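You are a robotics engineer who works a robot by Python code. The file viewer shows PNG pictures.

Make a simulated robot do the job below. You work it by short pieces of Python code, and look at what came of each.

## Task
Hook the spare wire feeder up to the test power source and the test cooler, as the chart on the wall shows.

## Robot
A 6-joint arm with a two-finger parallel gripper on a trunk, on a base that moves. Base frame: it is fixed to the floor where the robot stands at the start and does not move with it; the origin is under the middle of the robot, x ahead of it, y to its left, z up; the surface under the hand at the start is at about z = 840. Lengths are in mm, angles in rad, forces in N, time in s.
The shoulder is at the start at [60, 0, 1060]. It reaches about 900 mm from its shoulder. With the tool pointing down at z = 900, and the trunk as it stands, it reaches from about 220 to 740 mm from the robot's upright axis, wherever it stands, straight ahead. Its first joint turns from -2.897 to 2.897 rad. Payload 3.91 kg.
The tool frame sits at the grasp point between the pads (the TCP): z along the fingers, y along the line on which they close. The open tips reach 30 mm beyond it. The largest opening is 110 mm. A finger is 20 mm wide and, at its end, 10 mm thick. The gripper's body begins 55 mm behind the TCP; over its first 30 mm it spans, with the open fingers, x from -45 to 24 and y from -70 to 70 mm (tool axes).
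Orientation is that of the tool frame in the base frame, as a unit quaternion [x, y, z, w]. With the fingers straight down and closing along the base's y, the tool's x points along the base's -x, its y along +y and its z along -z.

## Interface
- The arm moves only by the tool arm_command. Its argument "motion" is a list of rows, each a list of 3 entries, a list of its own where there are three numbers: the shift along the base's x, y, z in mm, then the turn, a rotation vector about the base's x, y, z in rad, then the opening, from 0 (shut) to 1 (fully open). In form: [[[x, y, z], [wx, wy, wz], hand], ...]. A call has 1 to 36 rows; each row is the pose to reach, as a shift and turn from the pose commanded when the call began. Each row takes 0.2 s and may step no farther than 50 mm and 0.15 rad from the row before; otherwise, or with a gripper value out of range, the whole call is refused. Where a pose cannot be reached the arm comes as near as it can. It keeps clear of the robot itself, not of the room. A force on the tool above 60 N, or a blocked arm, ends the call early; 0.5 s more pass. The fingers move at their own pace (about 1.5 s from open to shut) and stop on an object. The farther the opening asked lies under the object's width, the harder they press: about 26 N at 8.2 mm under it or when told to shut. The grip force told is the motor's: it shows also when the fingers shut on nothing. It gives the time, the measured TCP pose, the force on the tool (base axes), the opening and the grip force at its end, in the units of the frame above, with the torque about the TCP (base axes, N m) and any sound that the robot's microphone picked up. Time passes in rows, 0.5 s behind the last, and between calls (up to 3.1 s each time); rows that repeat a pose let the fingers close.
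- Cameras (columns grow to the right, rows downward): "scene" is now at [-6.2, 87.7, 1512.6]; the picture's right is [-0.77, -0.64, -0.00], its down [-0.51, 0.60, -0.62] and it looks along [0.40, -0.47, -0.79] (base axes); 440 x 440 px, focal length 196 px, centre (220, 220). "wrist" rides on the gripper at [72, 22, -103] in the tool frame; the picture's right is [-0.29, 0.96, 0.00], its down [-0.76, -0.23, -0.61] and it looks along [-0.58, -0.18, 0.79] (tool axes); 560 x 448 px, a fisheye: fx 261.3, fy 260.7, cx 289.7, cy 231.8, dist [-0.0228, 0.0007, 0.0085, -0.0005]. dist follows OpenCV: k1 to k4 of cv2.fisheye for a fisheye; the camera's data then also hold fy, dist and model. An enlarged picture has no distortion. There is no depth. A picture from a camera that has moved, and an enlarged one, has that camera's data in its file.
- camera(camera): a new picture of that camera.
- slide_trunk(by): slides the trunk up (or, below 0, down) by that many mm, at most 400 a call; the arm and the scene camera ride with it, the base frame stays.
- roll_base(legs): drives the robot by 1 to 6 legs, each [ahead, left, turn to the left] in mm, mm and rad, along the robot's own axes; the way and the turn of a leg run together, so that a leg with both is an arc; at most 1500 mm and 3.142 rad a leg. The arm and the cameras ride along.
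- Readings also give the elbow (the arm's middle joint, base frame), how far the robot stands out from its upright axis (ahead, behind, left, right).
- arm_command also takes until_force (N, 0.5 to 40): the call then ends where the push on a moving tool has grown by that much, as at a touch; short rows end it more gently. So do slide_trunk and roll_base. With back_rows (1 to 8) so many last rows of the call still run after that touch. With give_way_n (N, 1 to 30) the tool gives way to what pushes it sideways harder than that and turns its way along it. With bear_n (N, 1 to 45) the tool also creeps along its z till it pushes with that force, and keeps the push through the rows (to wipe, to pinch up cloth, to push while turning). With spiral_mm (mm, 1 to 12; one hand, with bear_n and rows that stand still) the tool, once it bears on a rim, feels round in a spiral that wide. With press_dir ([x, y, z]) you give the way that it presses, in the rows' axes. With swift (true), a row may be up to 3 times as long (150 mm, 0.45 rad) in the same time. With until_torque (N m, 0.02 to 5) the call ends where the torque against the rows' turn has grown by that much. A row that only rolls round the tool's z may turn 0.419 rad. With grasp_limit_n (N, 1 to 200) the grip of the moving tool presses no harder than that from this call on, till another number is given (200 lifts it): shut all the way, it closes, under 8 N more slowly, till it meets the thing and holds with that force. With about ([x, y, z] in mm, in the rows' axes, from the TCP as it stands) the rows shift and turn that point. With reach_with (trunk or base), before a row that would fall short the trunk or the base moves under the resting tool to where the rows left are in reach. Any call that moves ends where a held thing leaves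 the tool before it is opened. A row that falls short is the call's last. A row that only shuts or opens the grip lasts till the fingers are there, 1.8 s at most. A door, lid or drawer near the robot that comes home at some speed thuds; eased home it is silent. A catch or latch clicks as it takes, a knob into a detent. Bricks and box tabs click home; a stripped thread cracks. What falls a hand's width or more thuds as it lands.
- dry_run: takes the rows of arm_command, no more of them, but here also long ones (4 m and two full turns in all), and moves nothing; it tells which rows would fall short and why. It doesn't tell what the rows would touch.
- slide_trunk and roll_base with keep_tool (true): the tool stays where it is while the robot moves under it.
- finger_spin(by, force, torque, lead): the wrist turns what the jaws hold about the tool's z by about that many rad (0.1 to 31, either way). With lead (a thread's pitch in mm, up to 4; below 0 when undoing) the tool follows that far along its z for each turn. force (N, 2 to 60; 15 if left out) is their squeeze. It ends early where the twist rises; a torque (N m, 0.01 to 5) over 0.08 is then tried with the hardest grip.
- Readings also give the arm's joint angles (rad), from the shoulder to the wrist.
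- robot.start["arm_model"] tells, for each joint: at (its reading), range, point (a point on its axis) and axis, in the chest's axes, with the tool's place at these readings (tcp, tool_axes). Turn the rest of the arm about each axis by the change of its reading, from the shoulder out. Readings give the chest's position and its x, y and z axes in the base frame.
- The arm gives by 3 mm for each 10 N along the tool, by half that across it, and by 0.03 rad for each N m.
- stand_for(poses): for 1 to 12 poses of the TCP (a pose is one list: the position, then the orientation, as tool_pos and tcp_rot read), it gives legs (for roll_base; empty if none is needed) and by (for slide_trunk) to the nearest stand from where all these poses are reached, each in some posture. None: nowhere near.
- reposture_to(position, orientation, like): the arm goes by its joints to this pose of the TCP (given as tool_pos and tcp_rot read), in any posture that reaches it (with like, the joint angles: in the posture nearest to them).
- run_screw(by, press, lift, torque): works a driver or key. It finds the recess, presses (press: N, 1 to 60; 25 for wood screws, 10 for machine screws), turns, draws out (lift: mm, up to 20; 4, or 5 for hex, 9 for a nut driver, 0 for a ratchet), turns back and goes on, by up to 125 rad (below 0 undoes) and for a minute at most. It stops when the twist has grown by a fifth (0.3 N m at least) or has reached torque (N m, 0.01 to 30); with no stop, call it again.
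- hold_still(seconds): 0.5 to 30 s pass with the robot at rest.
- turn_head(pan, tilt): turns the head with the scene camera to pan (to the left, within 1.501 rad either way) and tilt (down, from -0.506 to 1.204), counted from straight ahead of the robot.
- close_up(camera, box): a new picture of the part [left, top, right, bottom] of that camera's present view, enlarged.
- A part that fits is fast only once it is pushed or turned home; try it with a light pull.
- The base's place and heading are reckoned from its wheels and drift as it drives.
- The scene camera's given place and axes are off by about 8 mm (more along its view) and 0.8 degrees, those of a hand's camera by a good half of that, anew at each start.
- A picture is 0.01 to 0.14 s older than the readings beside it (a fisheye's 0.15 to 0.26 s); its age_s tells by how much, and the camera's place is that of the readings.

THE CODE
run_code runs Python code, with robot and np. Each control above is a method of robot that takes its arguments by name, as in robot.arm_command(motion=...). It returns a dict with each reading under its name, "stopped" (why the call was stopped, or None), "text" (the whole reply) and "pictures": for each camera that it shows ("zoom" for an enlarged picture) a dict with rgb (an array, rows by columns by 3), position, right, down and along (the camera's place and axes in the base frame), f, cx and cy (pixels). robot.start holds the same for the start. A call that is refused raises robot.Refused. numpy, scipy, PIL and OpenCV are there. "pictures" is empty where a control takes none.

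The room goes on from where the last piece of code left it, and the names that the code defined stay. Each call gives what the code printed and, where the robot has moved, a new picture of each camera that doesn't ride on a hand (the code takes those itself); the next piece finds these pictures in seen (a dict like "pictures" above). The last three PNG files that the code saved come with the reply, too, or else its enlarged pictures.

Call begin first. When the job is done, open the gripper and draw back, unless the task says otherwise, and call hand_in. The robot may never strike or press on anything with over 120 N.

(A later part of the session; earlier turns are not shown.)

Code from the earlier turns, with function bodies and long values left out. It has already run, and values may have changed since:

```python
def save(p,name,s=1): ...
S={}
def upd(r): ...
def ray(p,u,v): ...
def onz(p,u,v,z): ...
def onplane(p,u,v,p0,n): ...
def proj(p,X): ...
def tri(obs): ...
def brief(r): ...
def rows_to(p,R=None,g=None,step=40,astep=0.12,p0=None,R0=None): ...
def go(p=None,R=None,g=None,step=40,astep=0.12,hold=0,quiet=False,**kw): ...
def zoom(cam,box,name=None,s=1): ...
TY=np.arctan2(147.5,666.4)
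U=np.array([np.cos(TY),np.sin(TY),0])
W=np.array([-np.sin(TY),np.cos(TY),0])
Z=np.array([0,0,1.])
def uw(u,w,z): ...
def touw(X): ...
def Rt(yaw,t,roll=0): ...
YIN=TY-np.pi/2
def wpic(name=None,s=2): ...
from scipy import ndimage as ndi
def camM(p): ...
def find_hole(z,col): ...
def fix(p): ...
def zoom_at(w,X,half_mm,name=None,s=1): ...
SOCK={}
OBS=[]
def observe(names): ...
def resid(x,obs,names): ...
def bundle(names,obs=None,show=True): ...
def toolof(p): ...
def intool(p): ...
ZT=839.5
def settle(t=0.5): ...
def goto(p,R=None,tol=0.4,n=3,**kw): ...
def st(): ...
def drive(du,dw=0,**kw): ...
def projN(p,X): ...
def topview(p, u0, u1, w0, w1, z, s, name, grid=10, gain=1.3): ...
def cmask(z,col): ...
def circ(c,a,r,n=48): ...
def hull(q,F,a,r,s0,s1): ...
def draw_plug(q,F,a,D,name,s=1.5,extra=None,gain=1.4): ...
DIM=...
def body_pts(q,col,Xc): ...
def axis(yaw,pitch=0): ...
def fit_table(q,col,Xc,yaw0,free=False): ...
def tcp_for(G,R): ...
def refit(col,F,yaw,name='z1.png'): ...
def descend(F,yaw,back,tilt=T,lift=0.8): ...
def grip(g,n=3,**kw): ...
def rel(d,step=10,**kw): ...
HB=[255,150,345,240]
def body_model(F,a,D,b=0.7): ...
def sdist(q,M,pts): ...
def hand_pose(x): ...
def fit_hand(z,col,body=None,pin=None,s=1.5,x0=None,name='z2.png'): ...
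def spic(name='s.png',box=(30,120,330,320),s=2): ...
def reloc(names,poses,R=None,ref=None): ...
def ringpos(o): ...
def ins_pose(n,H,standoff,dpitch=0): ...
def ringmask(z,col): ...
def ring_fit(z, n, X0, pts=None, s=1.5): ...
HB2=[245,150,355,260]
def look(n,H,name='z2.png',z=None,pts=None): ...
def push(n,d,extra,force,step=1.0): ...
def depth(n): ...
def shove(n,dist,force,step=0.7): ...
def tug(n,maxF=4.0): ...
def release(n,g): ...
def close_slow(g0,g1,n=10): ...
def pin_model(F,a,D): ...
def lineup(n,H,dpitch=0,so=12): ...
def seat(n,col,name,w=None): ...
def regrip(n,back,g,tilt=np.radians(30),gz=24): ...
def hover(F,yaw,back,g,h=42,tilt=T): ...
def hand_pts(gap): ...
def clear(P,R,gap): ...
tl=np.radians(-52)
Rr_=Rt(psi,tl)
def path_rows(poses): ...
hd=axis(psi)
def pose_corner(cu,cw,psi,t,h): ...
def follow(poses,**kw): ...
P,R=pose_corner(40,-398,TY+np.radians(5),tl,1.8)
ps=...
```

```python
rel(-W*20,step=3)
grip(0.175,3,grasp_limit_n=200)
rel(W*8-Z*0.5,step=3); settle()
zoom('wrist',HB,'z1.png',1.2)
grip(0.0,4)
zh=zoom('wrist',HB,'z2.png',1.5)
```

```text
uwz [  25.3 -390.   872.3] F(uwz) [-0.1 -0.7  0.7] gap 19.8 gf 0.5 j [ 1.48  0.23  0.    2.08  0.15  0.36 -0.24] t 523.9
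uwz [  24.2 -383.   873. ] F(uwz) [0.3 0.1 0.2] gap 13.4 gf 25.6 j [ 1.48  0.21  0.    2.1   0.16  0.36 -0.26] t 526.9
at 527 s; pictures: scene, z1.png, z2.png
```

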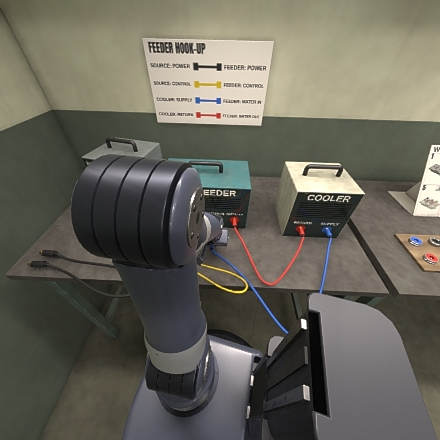

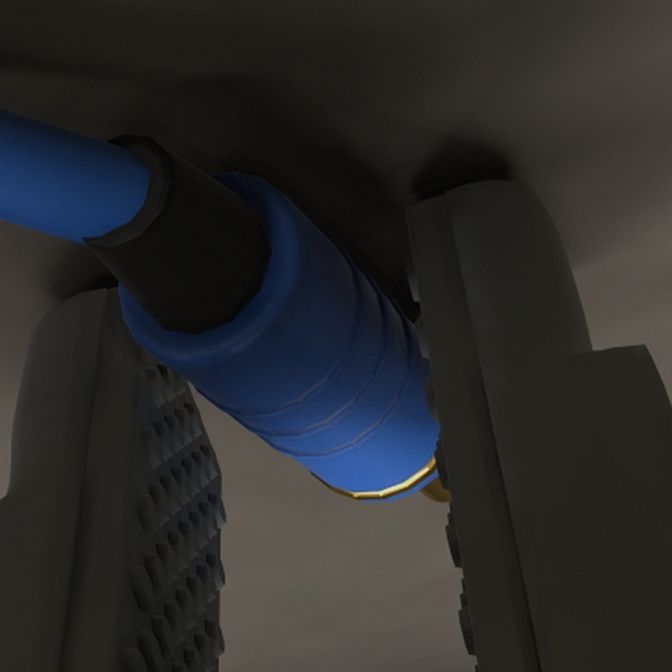

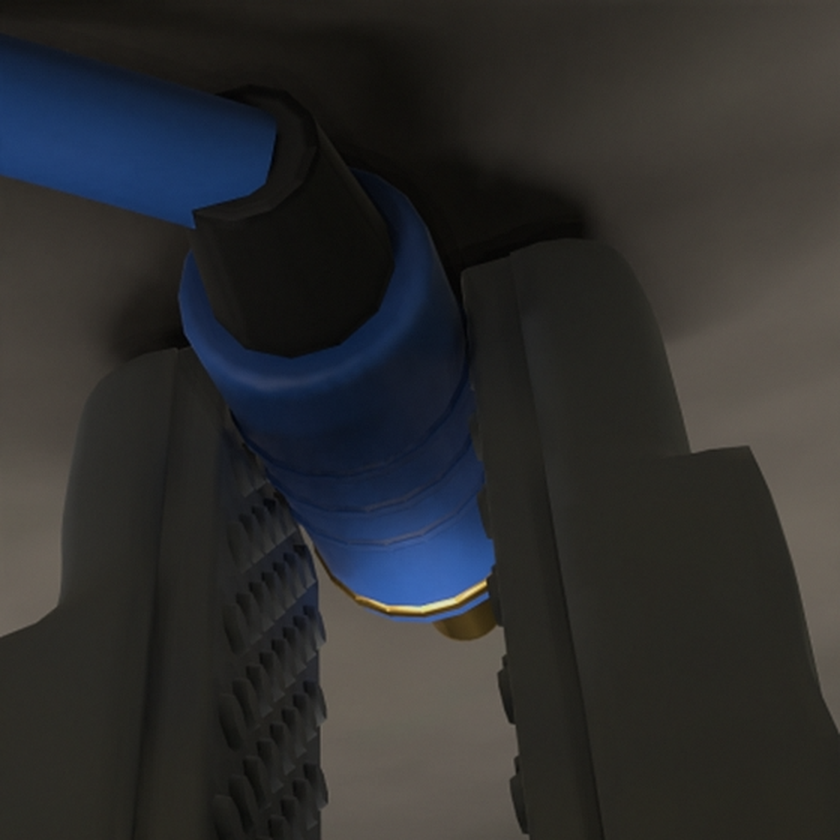

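```python
HBl=fit_hand(zh,'blue',body=[(178,298),(184,262),(190,342),(250,450),(315,555),(360,607),(410,620),(460,612),(395,185),(420,220),(450,300),(360,170)],pin=[(467,640),(445,635),(490,630)],name='z1.png')
def margins(H):
    a=H['a']; F=H['F']; print('nose beyond finger corner %.1f, beyond body corner %.1f'%(F@a-np.array([-10,0,30])@a, F@a-np.array([-47,0,-55])@a))
margins(HBl)
```

```text
centre [ 4.301 -0.149 24.88 ] pitch 30.7 yaw 0.3 front [-9.892 -0.052 33.294] tip [-23.225   0.04   41.199] rms 1.01
nose beyond finger corner 1.6, beyond body corner 13.1
at 527 s; pictures: z1.png
```

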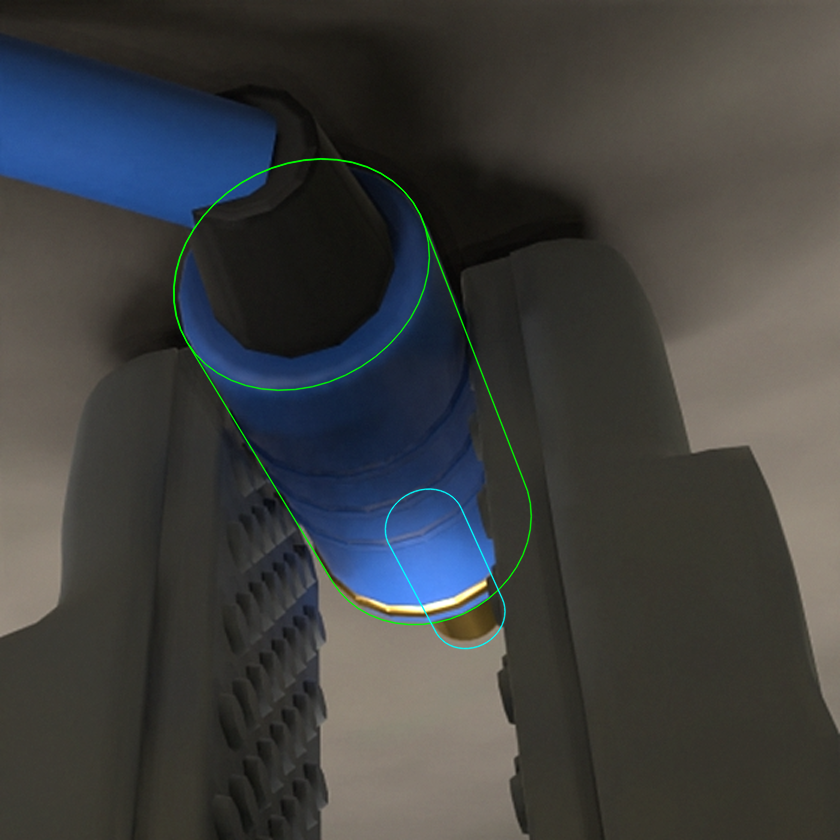

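```python
grip(0.155,2)
rel(W*8,step=4)
grip(0.0,3)
go(uw(22,-395,915),Rt(YIN,np.radians(28)),step=5,quiet=True)
go(uw(-15,-400,922),Rt(YIN,np.radians(28)),step=5,quiet=True); settle(1); st()
k=len(OBS); print(observe(['f_win','f_pow']))
for o in OBS[k:]: print(o['n'],touw(ringpos(o)),touw(SOCK[o['n']]['X']))
zh=zoom('wrist',HB,'z1.png',1.5)
```

```text
uwz [  23.9 -382.9  872.8] F(uwz) [-0.1  0.4 -0.2] gap 16.8 gf 0.5 j [ 1.48  0.21  0.    2.1   0.16  0.36 -0.26] t 527.5
uwz [  24.8 -373.3  872.4] F(uwz) [ 0.2 -0.1  1.2] gap 13.5 gf 26.1 j [ 1.49  0.19  0.    2.12  0.17  0.36 -0.27] t 529.3
uwz [ -14.9 -400.5  922.1] F(uwz) [ 0.4 -0.1 -1. ] gap 13.5 gf 26.0 j [ 1.61  0.16  0.    1.96  0.23  0.55 -0.42] t 535.0
['f_pow']
f_pow [ 109.008 -487.618  890.188] [ 107.302 -488.575  889.75 ]
at 535 s; pictures: scene, z1.png
```

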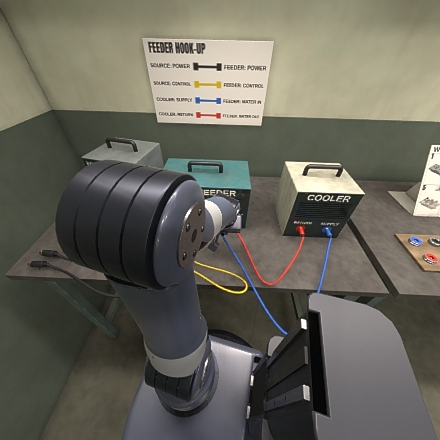

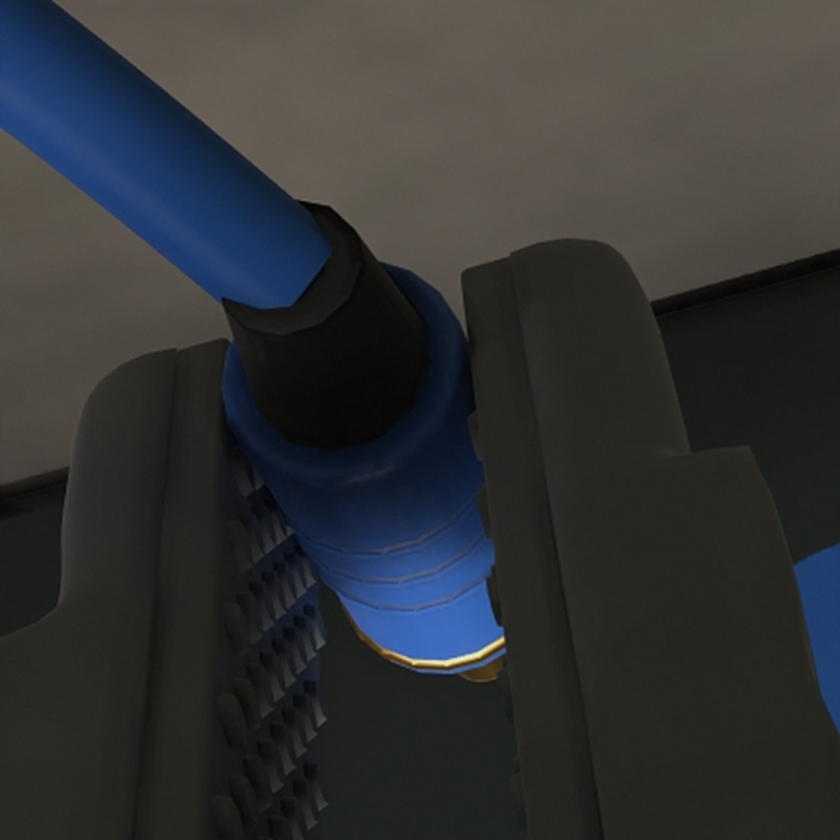

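```python
HBl=fit_hand(zh,'blue',body=[(222,392),(225,358),(232,425),(290,525),(342,600),(390,660),(425,673),(460,672),(415,274),(440,296),(464,335),(385,263)],pin=[(483,682),(467,679),(498,678)],name='z1.png'); margins(HBl)
SOCK['f_win']['X']=uw(18.5,-487.8,890.3)
d=lineup('f_win',HBl,so=14)
```

```text
centre [-3.156 -0.08  28.065] pitch 32.5 yaw 0.3 front [-17.068   0.007  36.937] tip [-30.136   0.09   45.27 ] rms 0.79
nose beyond finger corner 9.7, beyond body corner 24.2
uwz [  18.6 -424.4  911.7] F(uwz) [-0.6  0.9 -0.8] gap 13.5 gf 26.1 j [ 1.49  0.21  0.    1.98  0.19  0.4  -0.29] t 539.0
ring inliers 108 of 882
hole-tip: side(+u) -0.84  up 1.15  standoff 12.87  hole at [  17.476 -487.035  891.135]
at 539 s; pictures: scene, z1.png, z2.png
```

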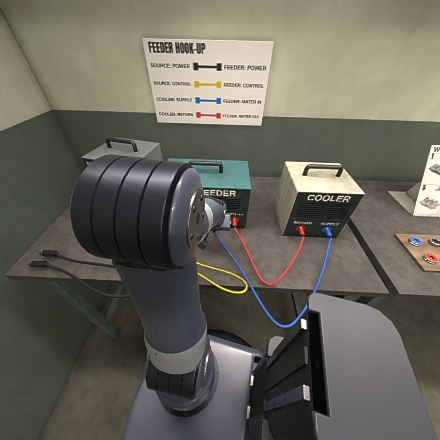

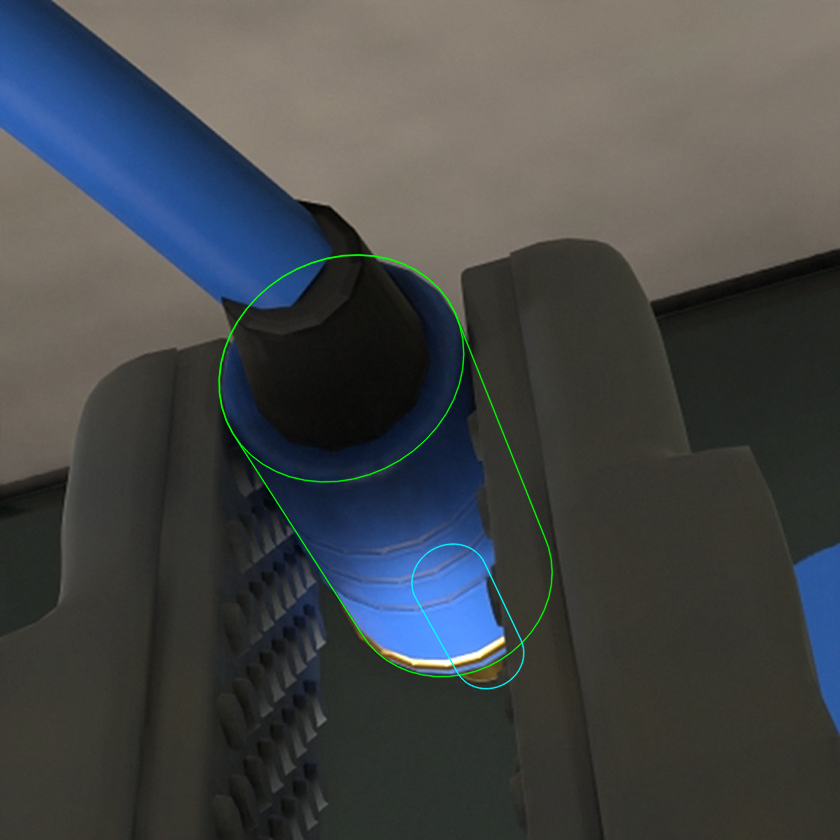

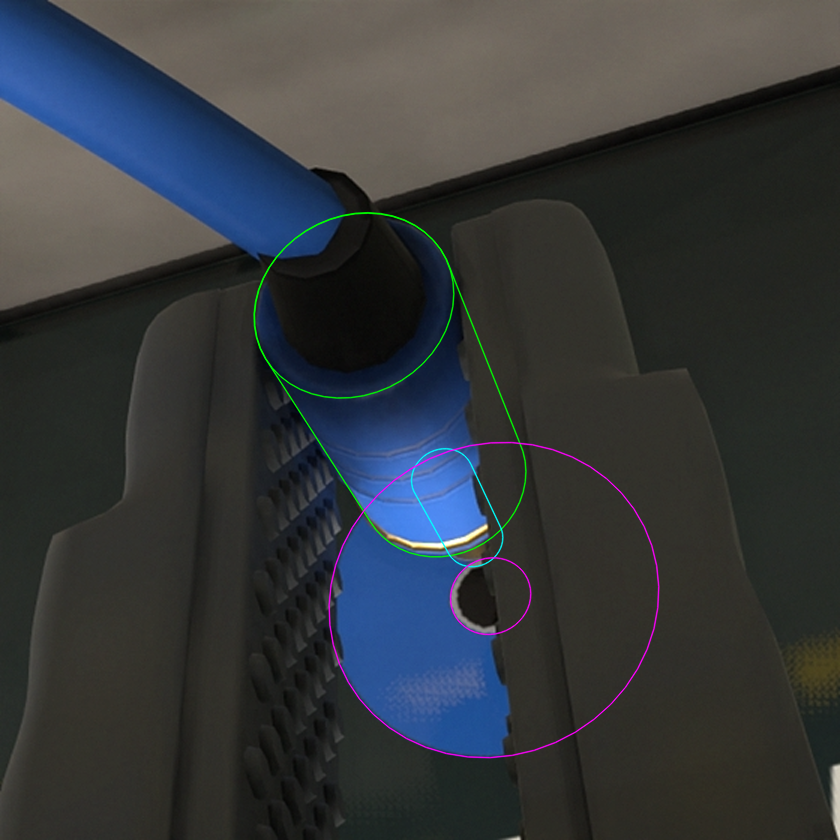

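```python
r=push('f_win',d,15,8)
if depth('f_win')[0]>5:
    r=shove('f_win',13,22)
z=zoom('wrist',HB2,'z2.png',1.5)
```

```text
["stopped in row 21: the force on the tool changed by as much as was asked; the commanded pose now lies on the row's line, as far along as the tool got"]
uwz [  16.9 -448.9  912.6] F(uwz) [ 1.1 -0.1  1.3] gap 13.5 gf 26.3 j [ 1.49  0.26  0.    1.9   0.18  0.43 -0.27] t 543.8
pin depth [11.64 -0.89 -0.25]
['mean force: [-2.85, 18.85, 1.13]', 'heard: snap']
uwz [  18.2 -454.8  914.3] F(uwz) [ 1.7 18.6  0.9] gap 13.5 gf 26.2 j [ 1.48  0.28  0.    1.86  0.15  0.46 -0.24] t 548.1
pin depth [17.57  0.46  1.45]
at 548 s; pictures: scene, z2.png
```

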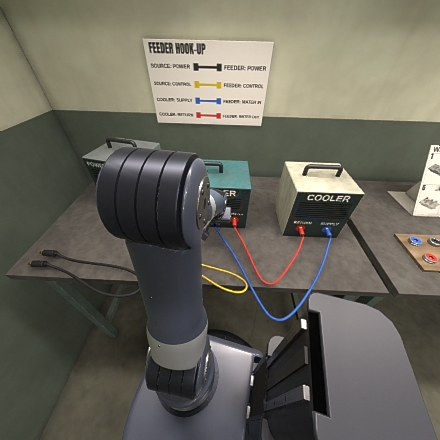

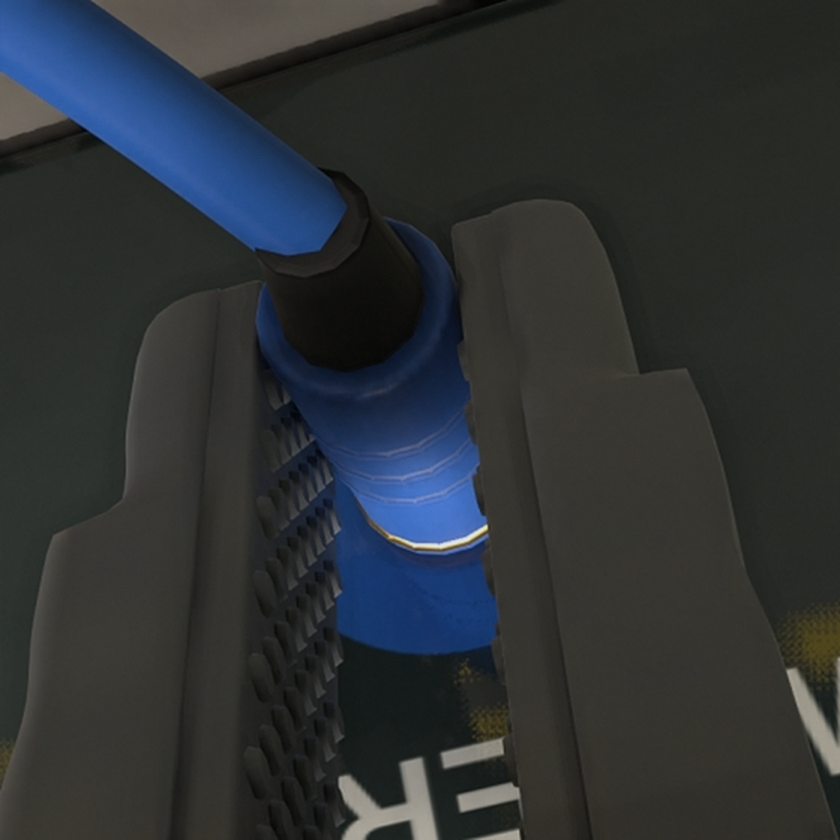

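```python
S['d0']=depth('f_win')[0]; tug('f_win',3.5); release('f_win',0.3)
go(uw(105,-420,990),Rt(YIN,np.radians(8)),step=25,hold=2,quiet=True); settle()
_=seat('f_win','blue','z1.png')
go(uw(130,-320,1000),Rt(TY-0.3,np.radians(0)),step=25,hold=2,quiet=True); settle()
w10=wpic('w.png')
topview(fix(w10),-150,330,-500,-180,ZT+5,2.2,'t.png',grid=20)
```

```text
17.0 17.55  | 12.0 17.45  | 9.4 17.45  | 5.0 17.28  | 3.2 17.28  | 3.0 17.4  | 1.4 17.4  | -1.3 17.4  | -2.4 17.31  | -4.5 17.23  | 
uwz [  18.7 -454.8  912. ] F(uwz) [ 0.2 -0.6  0.9] gap 32.8 gf 0.0 j [ 1.48  0.28  0.    1.88  0.16  0.42 -0.25] t 557.0
uwz [  17.  -428.2  967.5] F(uwz) [-0.8  0.4 -0.1] gap 32.8 gf 0.2 j [ 1.49  0.12  0.    1.87  0.13  0.6  -0.22] t 558.6
ring inliers 160 of 778
at 564 s; pictures: scene, z1.png, w.png, t.png
```

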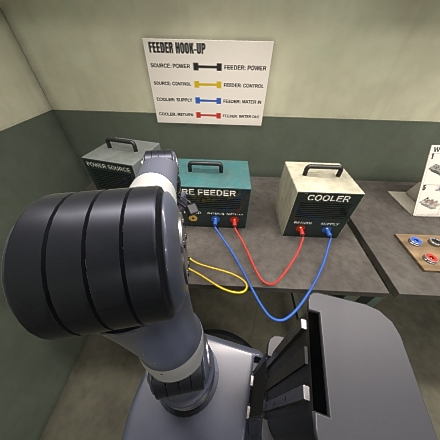

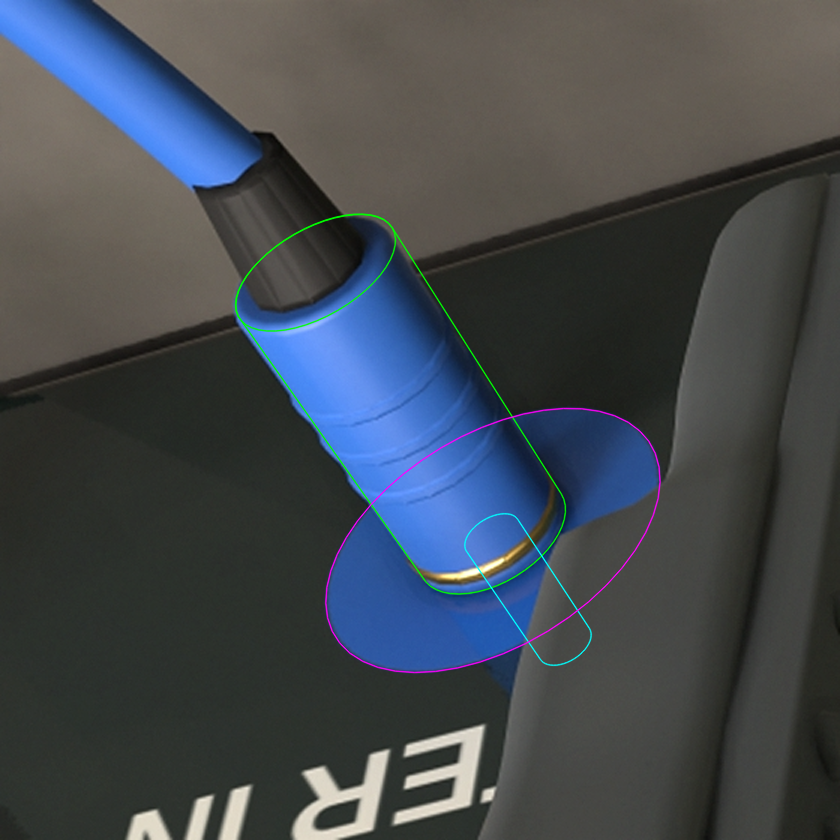

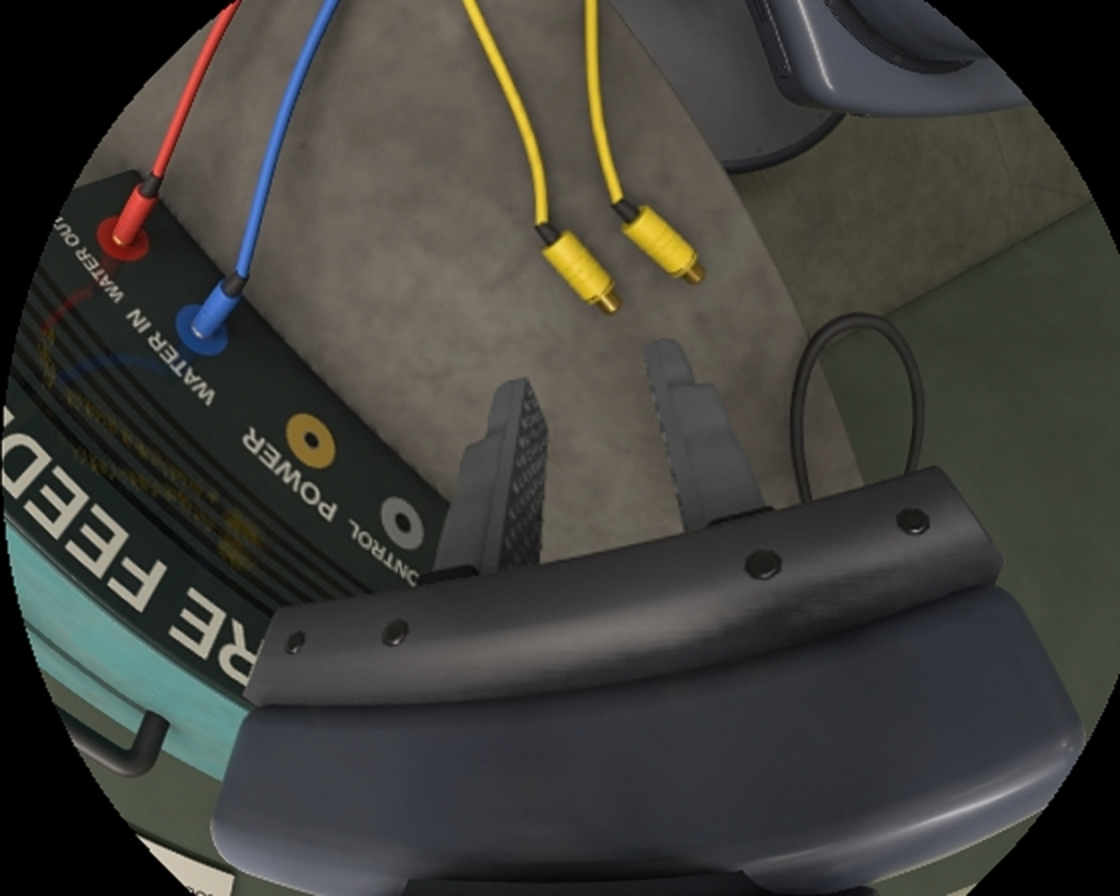

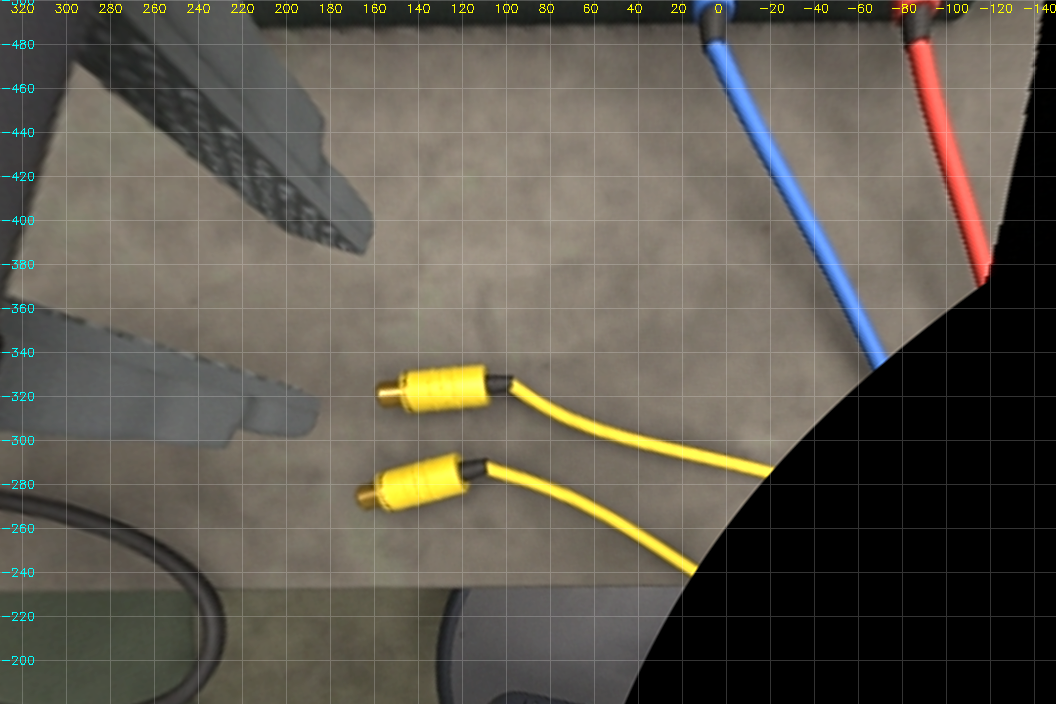

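```python
X=uw(127,-323,ZT+9.5)
q=fix(zoom_at(w10,X,38)); Fy,yy=fit_table(q,'yellow',X,TY+0.1,True)
draw_plug(q,Fy,axis(yy),DIM['yellow'],'z1.png',1.5,gain=1.0)
topview(q,85,170,-350,-295,ZT+9.5,12,'t.png',grid=5,gain=1.0)
```

```text
yellow front [ 152.502 -320.442  848.337] yaw 5.0 [ 8.837 43.806] rms 8.82
at 564 s; pictures: z1.png, t.png
```

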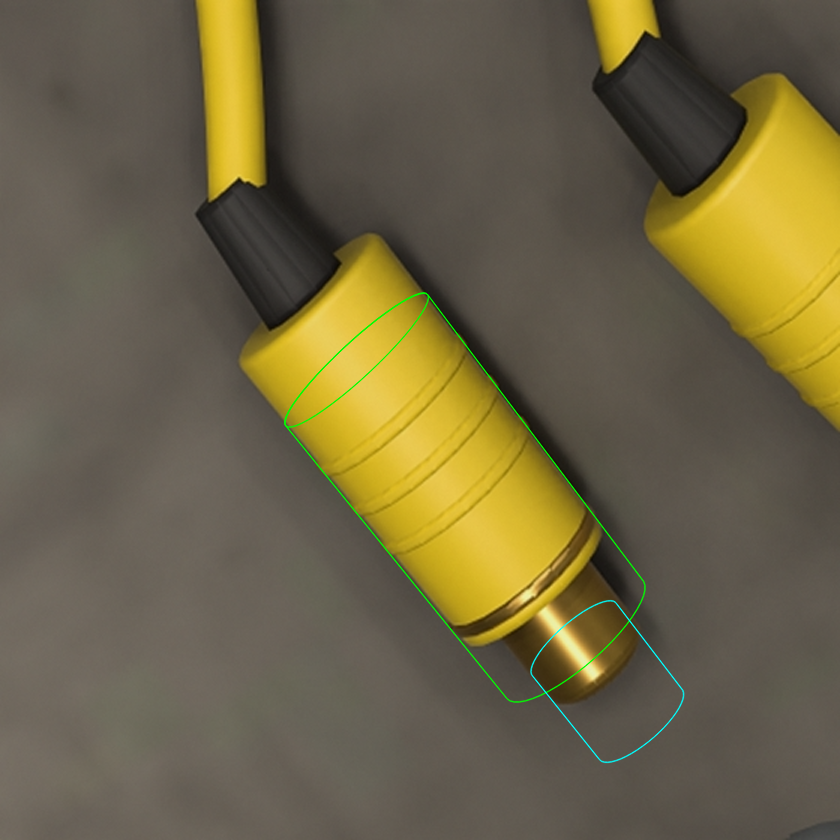

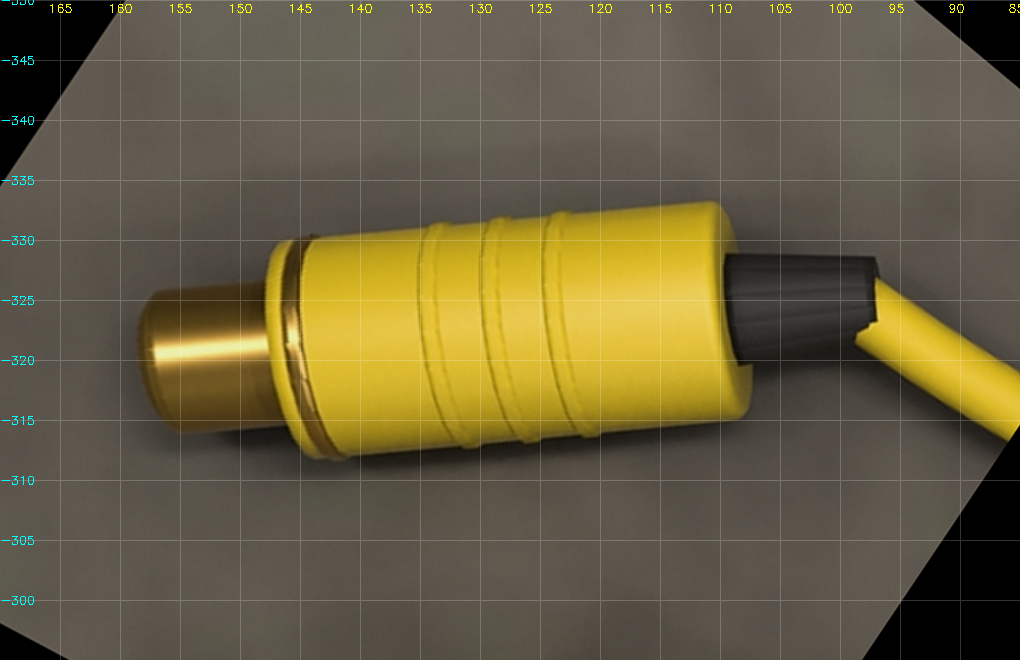

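```python
DIM['yellow'].update(r=9.0,L=36.5,pr=5.9,pl=13,pb=1.4)
Fy=uw(145,-321,ZT+9); yy=TY+np.radians(5)
T=np.radians(27)
hover(Fy,yy,22,0.3,tilt=T)
w=wpic(); q=fix(zoom_at(w,Fy-axis(yy)*15,34)); draw_plug(q,Fy,axis(yy),DIM['yellow'],'z1.png',1.2,gain=1.0)
descend(Fy,yy,22,tilt=T)
w=wpic('w.png',1.5)
close_slow(0.3,0.13,5); grip(0.0)
zh=zoom('wrist',HB,'z2.png',1.5)
```

```text
uwz [ 111.1 -324.9  911.1] F(uwz) [ 0.  -0.3  0.6] gap 32.8 gf 0.1 j [ 1.48  0.23  0.    1.9   0.49  1.17 -2.02] t 567.0
{'stopped': "stopped in row 14: the force on the tool changed by as much as was asked; the commanded pose now lies on the row's line, as far along as the tool got", 'clock': 574.1, 'tool_pos': [177.2, -293.9, 872.5], 'tcp_rot': [-0.149, 0.961, 0.034, 0.231], 'contact_force': [1.5, 0.1, 0.5], 'torque': [0.03, -0.04, -0.02], 'finger_gap': 32.8, 'grasp_force': 0.0, 'joint angles': [1.489, 0.316, 0.0, 1.96, 0.539, 1.044, -2.11]}
uwz [ 109.5 -325.2  872.5] F(uwz) [ 1.5 -0.2  0.5] gap 32.8 gf 0.0 j [ 1.49  0.32  0.    1.96  0.54  1.04 -2.11] t 574.1
touch offset 1.9428238469140524
uwz [ 110.3 -323.5  871. ] F(uwz) [-0.3 -0.1  0. ] gap 32.8 gf 0.0 j [ 1.49  0.31  0.    1.96  0.54  1.04 -2.11] t 575.1
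lateral err [ 0.268  0.553 -0.634]
uwz [ 109.6 -323.4  872. ] F(uwz) [ 0.5 -0.4  1.5] gap 16.8 gf 25.9 j [ 1.49  0.32  0.    1.96  0.54  1.05 -2.1 ] t 577.2
at 577 s; pictures: scene, z1.png, w.png, z2.png
```

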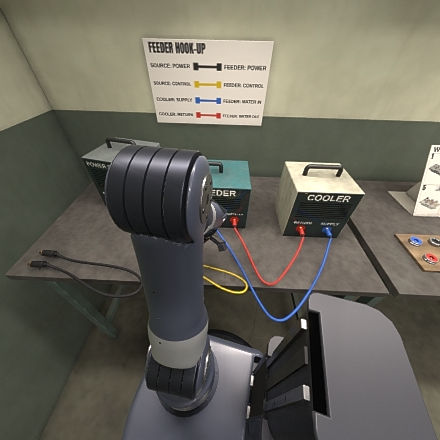

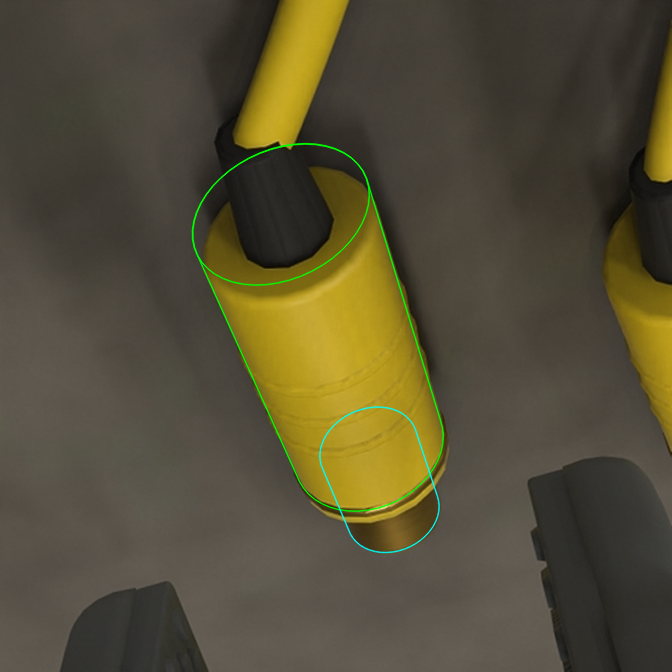

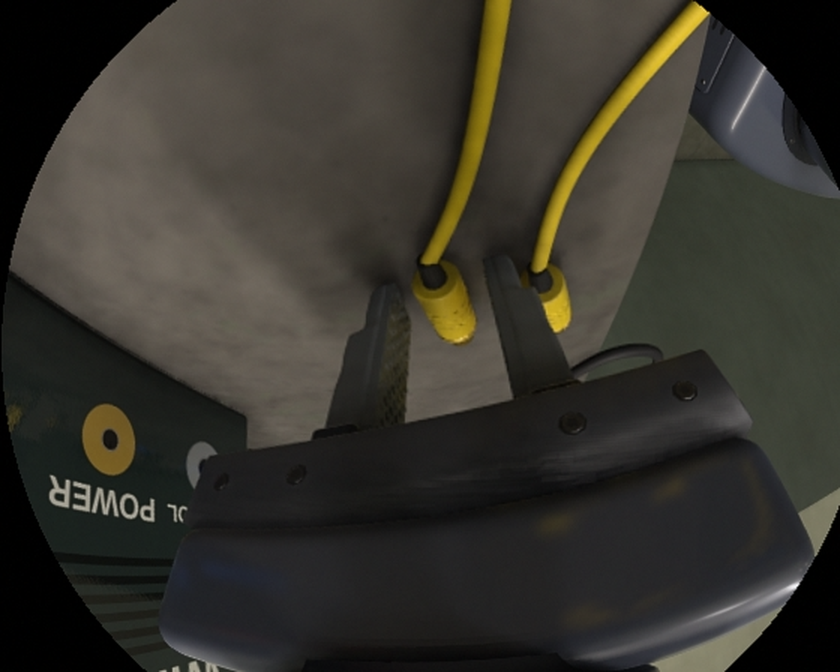

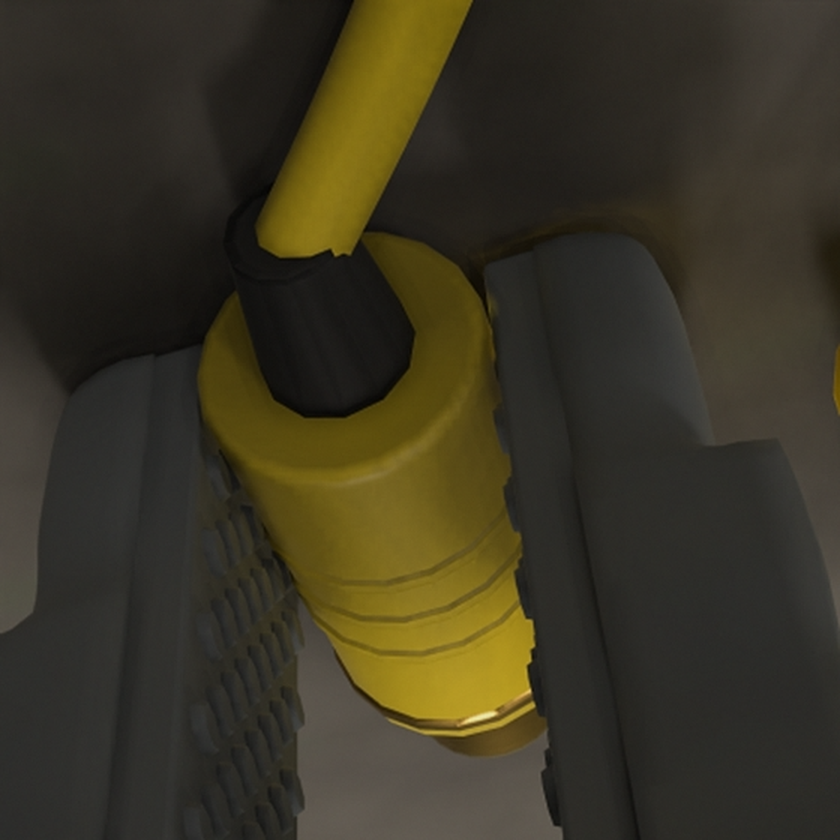

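```python
go(S['p']+Z*18,step=5,quiet=True)
go(uw(200,-388,895),Rt(TY-0.15,T),step=6,astep=0.03,quiet=True)
go(uw(350,-405,895),Rt(TY-0.15,T),step=6,astep=0.03,quiet=True)
go(uw(390,-440,900),Rt(TY-0.3,T),step=6,astep=0.03,quiet=True); settle(1); st()
spic('z1.png',box=(60,180,260,340),s=2); w=wpic('w.png',1.5)
```

```text
uwz [ 391.3 -438.8  900.9] F(uwz) [-0.7 -1.1 -0.5] gap 16.8 gf 25.5 j [ 0.81  0.59  0.    1.44  0.42  0.8  -0.96] t 592.0
at 592 s; pictures: scene, z1.png, w.png
```

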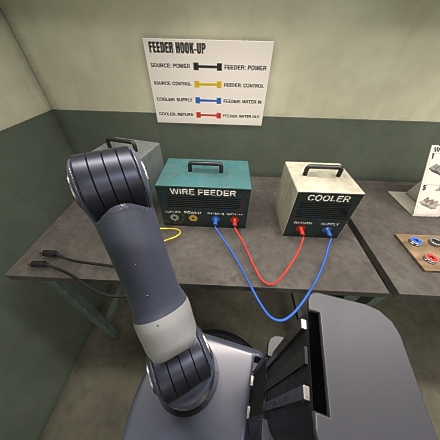

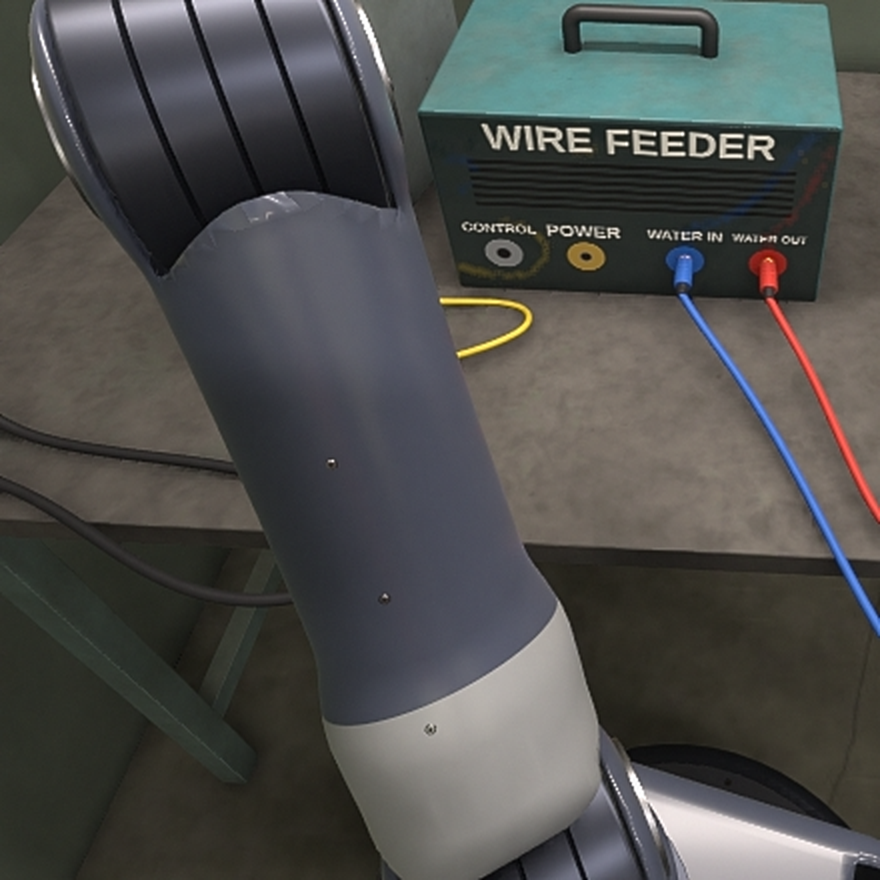

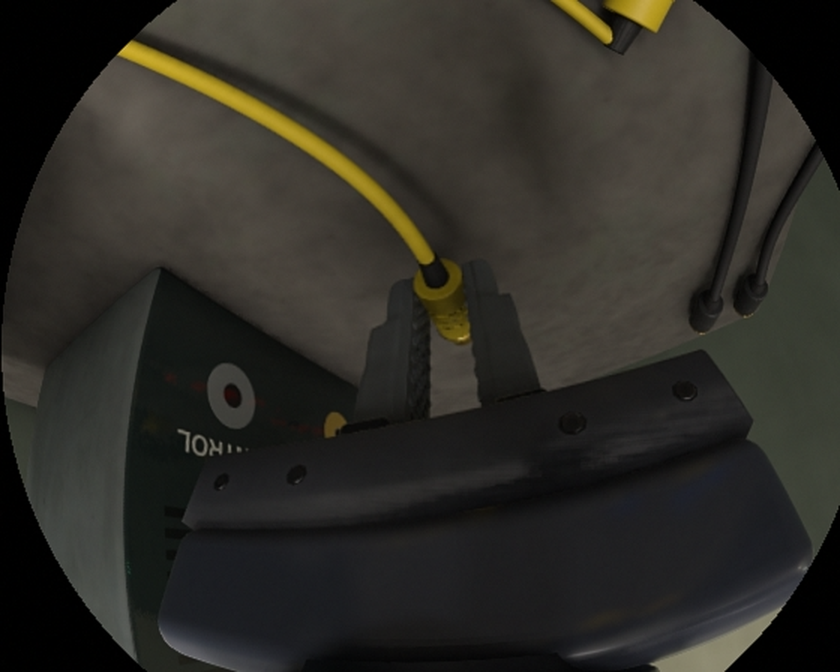

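```python
go(uw(385,-455,930),Rt(YIN-0.1,T),step=6,astep=0.04,quiet=True); settle(1); st()
w=wpic('w.png',2); spic('z1.png',box=(60,180,260,340),s=1.5)
```

```text
uwz [ 383.4 -455.5  931.5] F(uwz) [ 0.3 -0.2 -0.8] gap 16.9 gf 25.7 j [ 0.6   0.59  0.    1.34 -0.44  0.95  1.06] t 600.3
at 600 s; pictures: scene, w.png, z1.png
```

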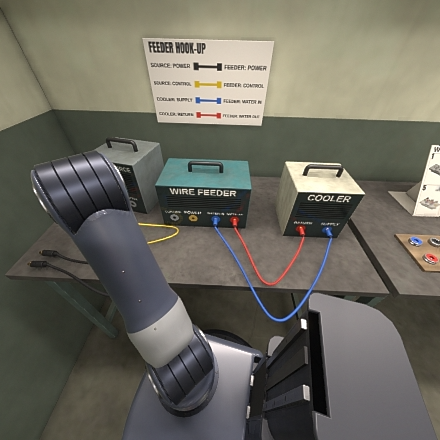

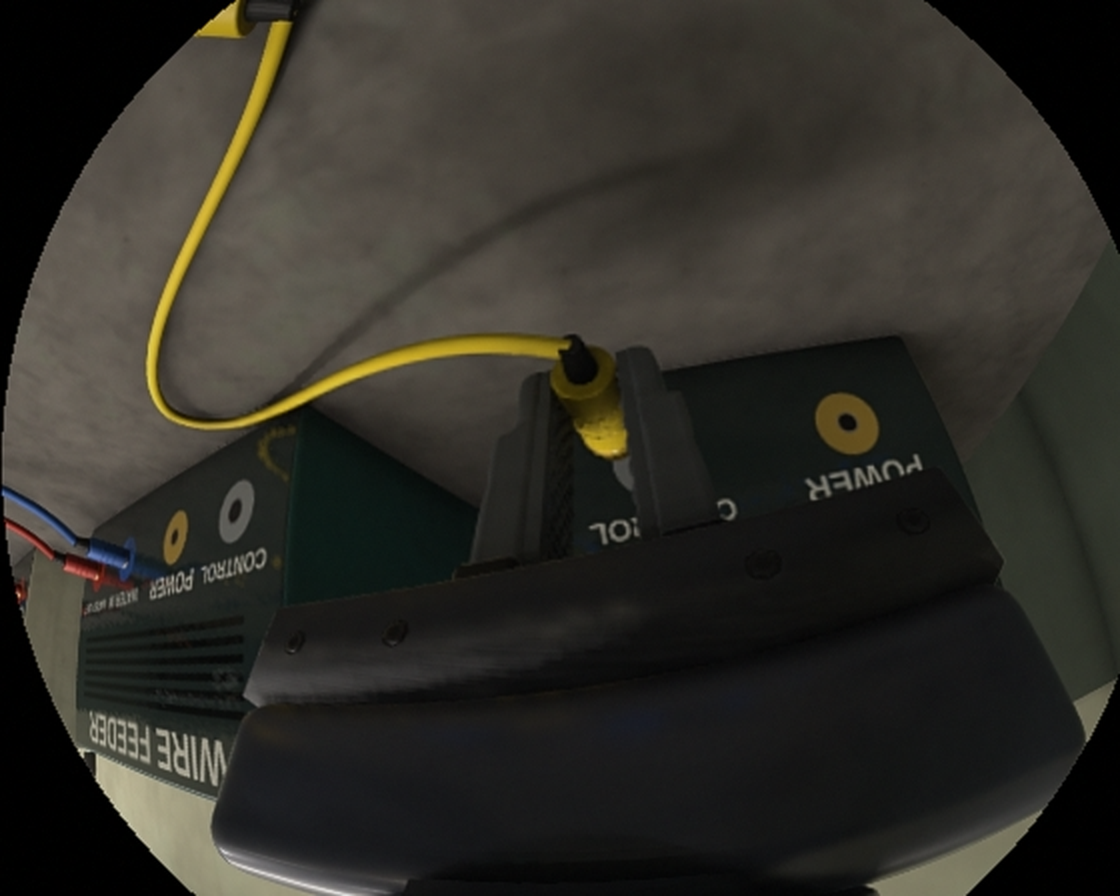

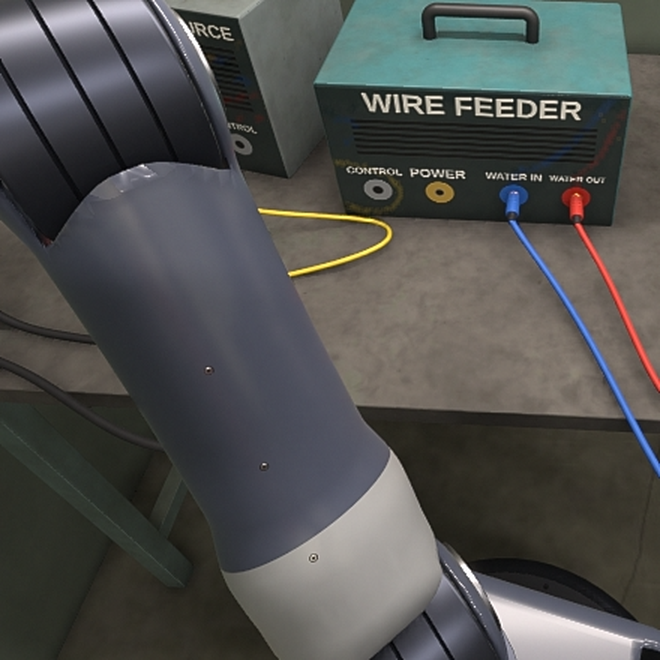

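```python
go(uw(300,-425,925),Rt(YIN,T),step=5,astep=0.04,quiet=True)
go(uw(228,-405,922),Rt(YIN,T),step=5,astep=0.04,quiet=True); settle(1); st()
k=len(OBS); print(observe(['f_ctl','f_pow']))
for o in OBS[k:]: print(o['n'],touw(ringpos(o)),touw(SOCK[o['n']]['X']))
w=wpic('w.png',2); zh=zoom('wrist',HB,'z1.png',1.5)
```

```text
uwz [ 226.6 -403.5  922. ] F(uwz) [-0.5  0.5  0.2] gap 16.9 gf 26.0 j [ 0.85  0.26  0.    1.84 -0.37  0.66  0.76] t 608.9
['f_pow']
f_pow [ 107.945 -486.117  890.652] [ 107.302 -488.575  889.75 ]
at 609 s; pictures: scene, w.png, z1.png
```

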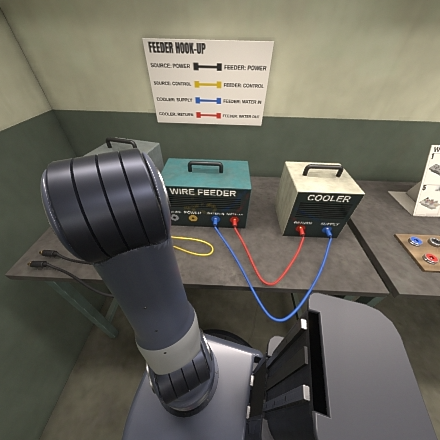

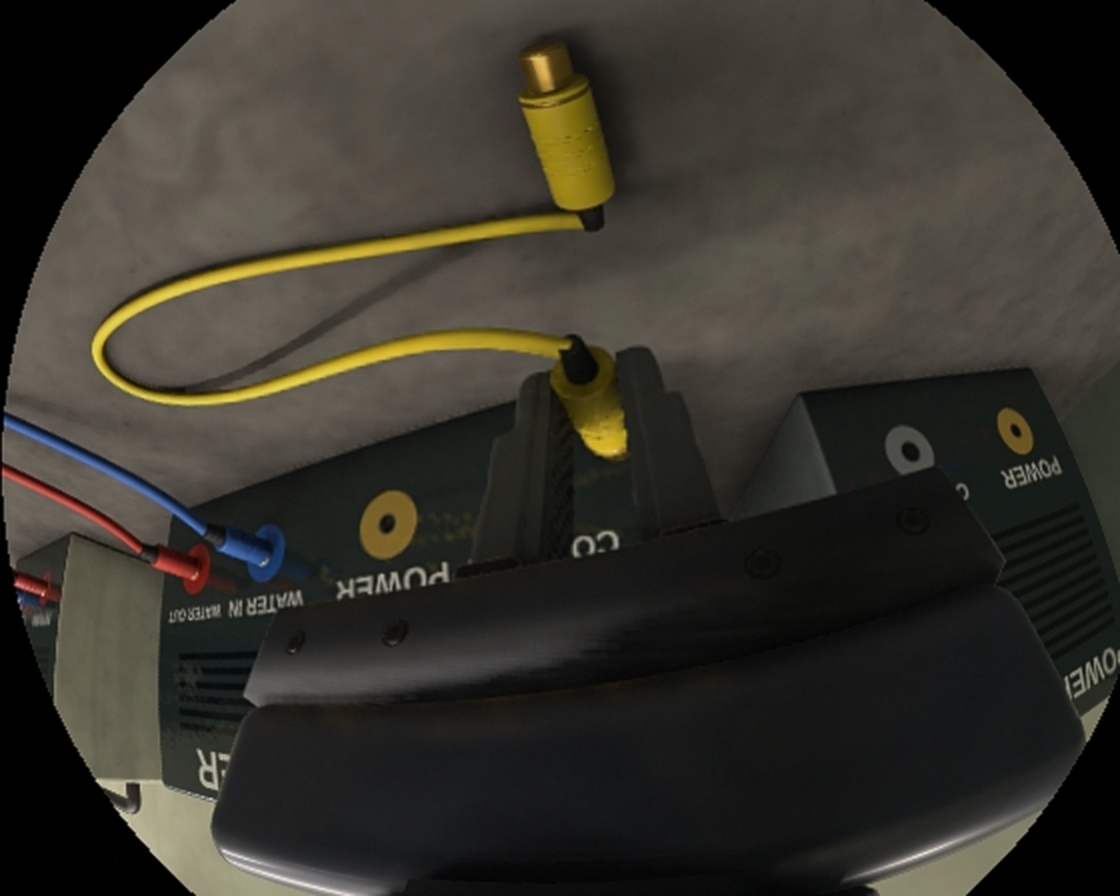

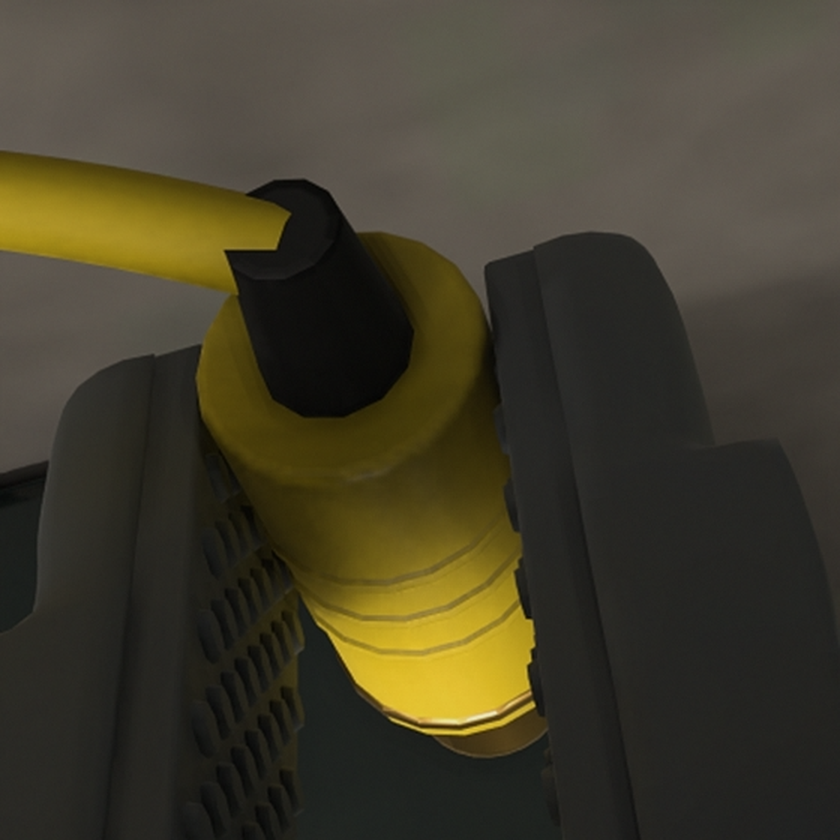

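```python
HY=fit_hand(zh,'yellow',body=[(196,385),(203,340),(205,425),(270,545),(300,597),(345,668),(390,718),(440,735),(480,734),(520,715),(415,240),(455,265),(480,305),(375,232)],pin=[(490,758),(455,750),(525,749)],name='z1.png'); margins(HY)
_rm=ringmask
def ringmask(z,col):
    if col!='grey': return _rm(z,col)
    im=ndi.gaussian_filter(np.asarray(z['rgb']).astype(float),(1,1,0)); L=im.mean(2); neutral=(im.max(2)-im.min(2))<0.25*L
    return (L>S.get('gth',55))&neutral
SOCK['f_ctl']['X']=uw(183.6,-487.7,889.5)
d=lineup('f_ctl',HY,so=16)
```

```text
centre [-3.855  0.145 26.405] pitch 28.4 yaw 0.1 front [-19.902   0.18   35.097] tip [-31.333   0.205  41.287] rms 1.08
nose beyond finger corner 11.1, beyond body corner 19.1
uwz [ 183.7 -424.4  910.8] F(uwz) [ 0.1 -0.  -0.2] gap 16.9 gf 26.4 j [ 0.98  0.27  0.    1.87 -0.34  0.56  0.62] t 613.6
ring inliers 169 of 1180
hole-tip: side(+u) -1.47  up -0.23  standoff 15.43  hole at [ 182.438 -487.326  889.785]
at 614 s; pictures: scene, z1.png, z2.png
```

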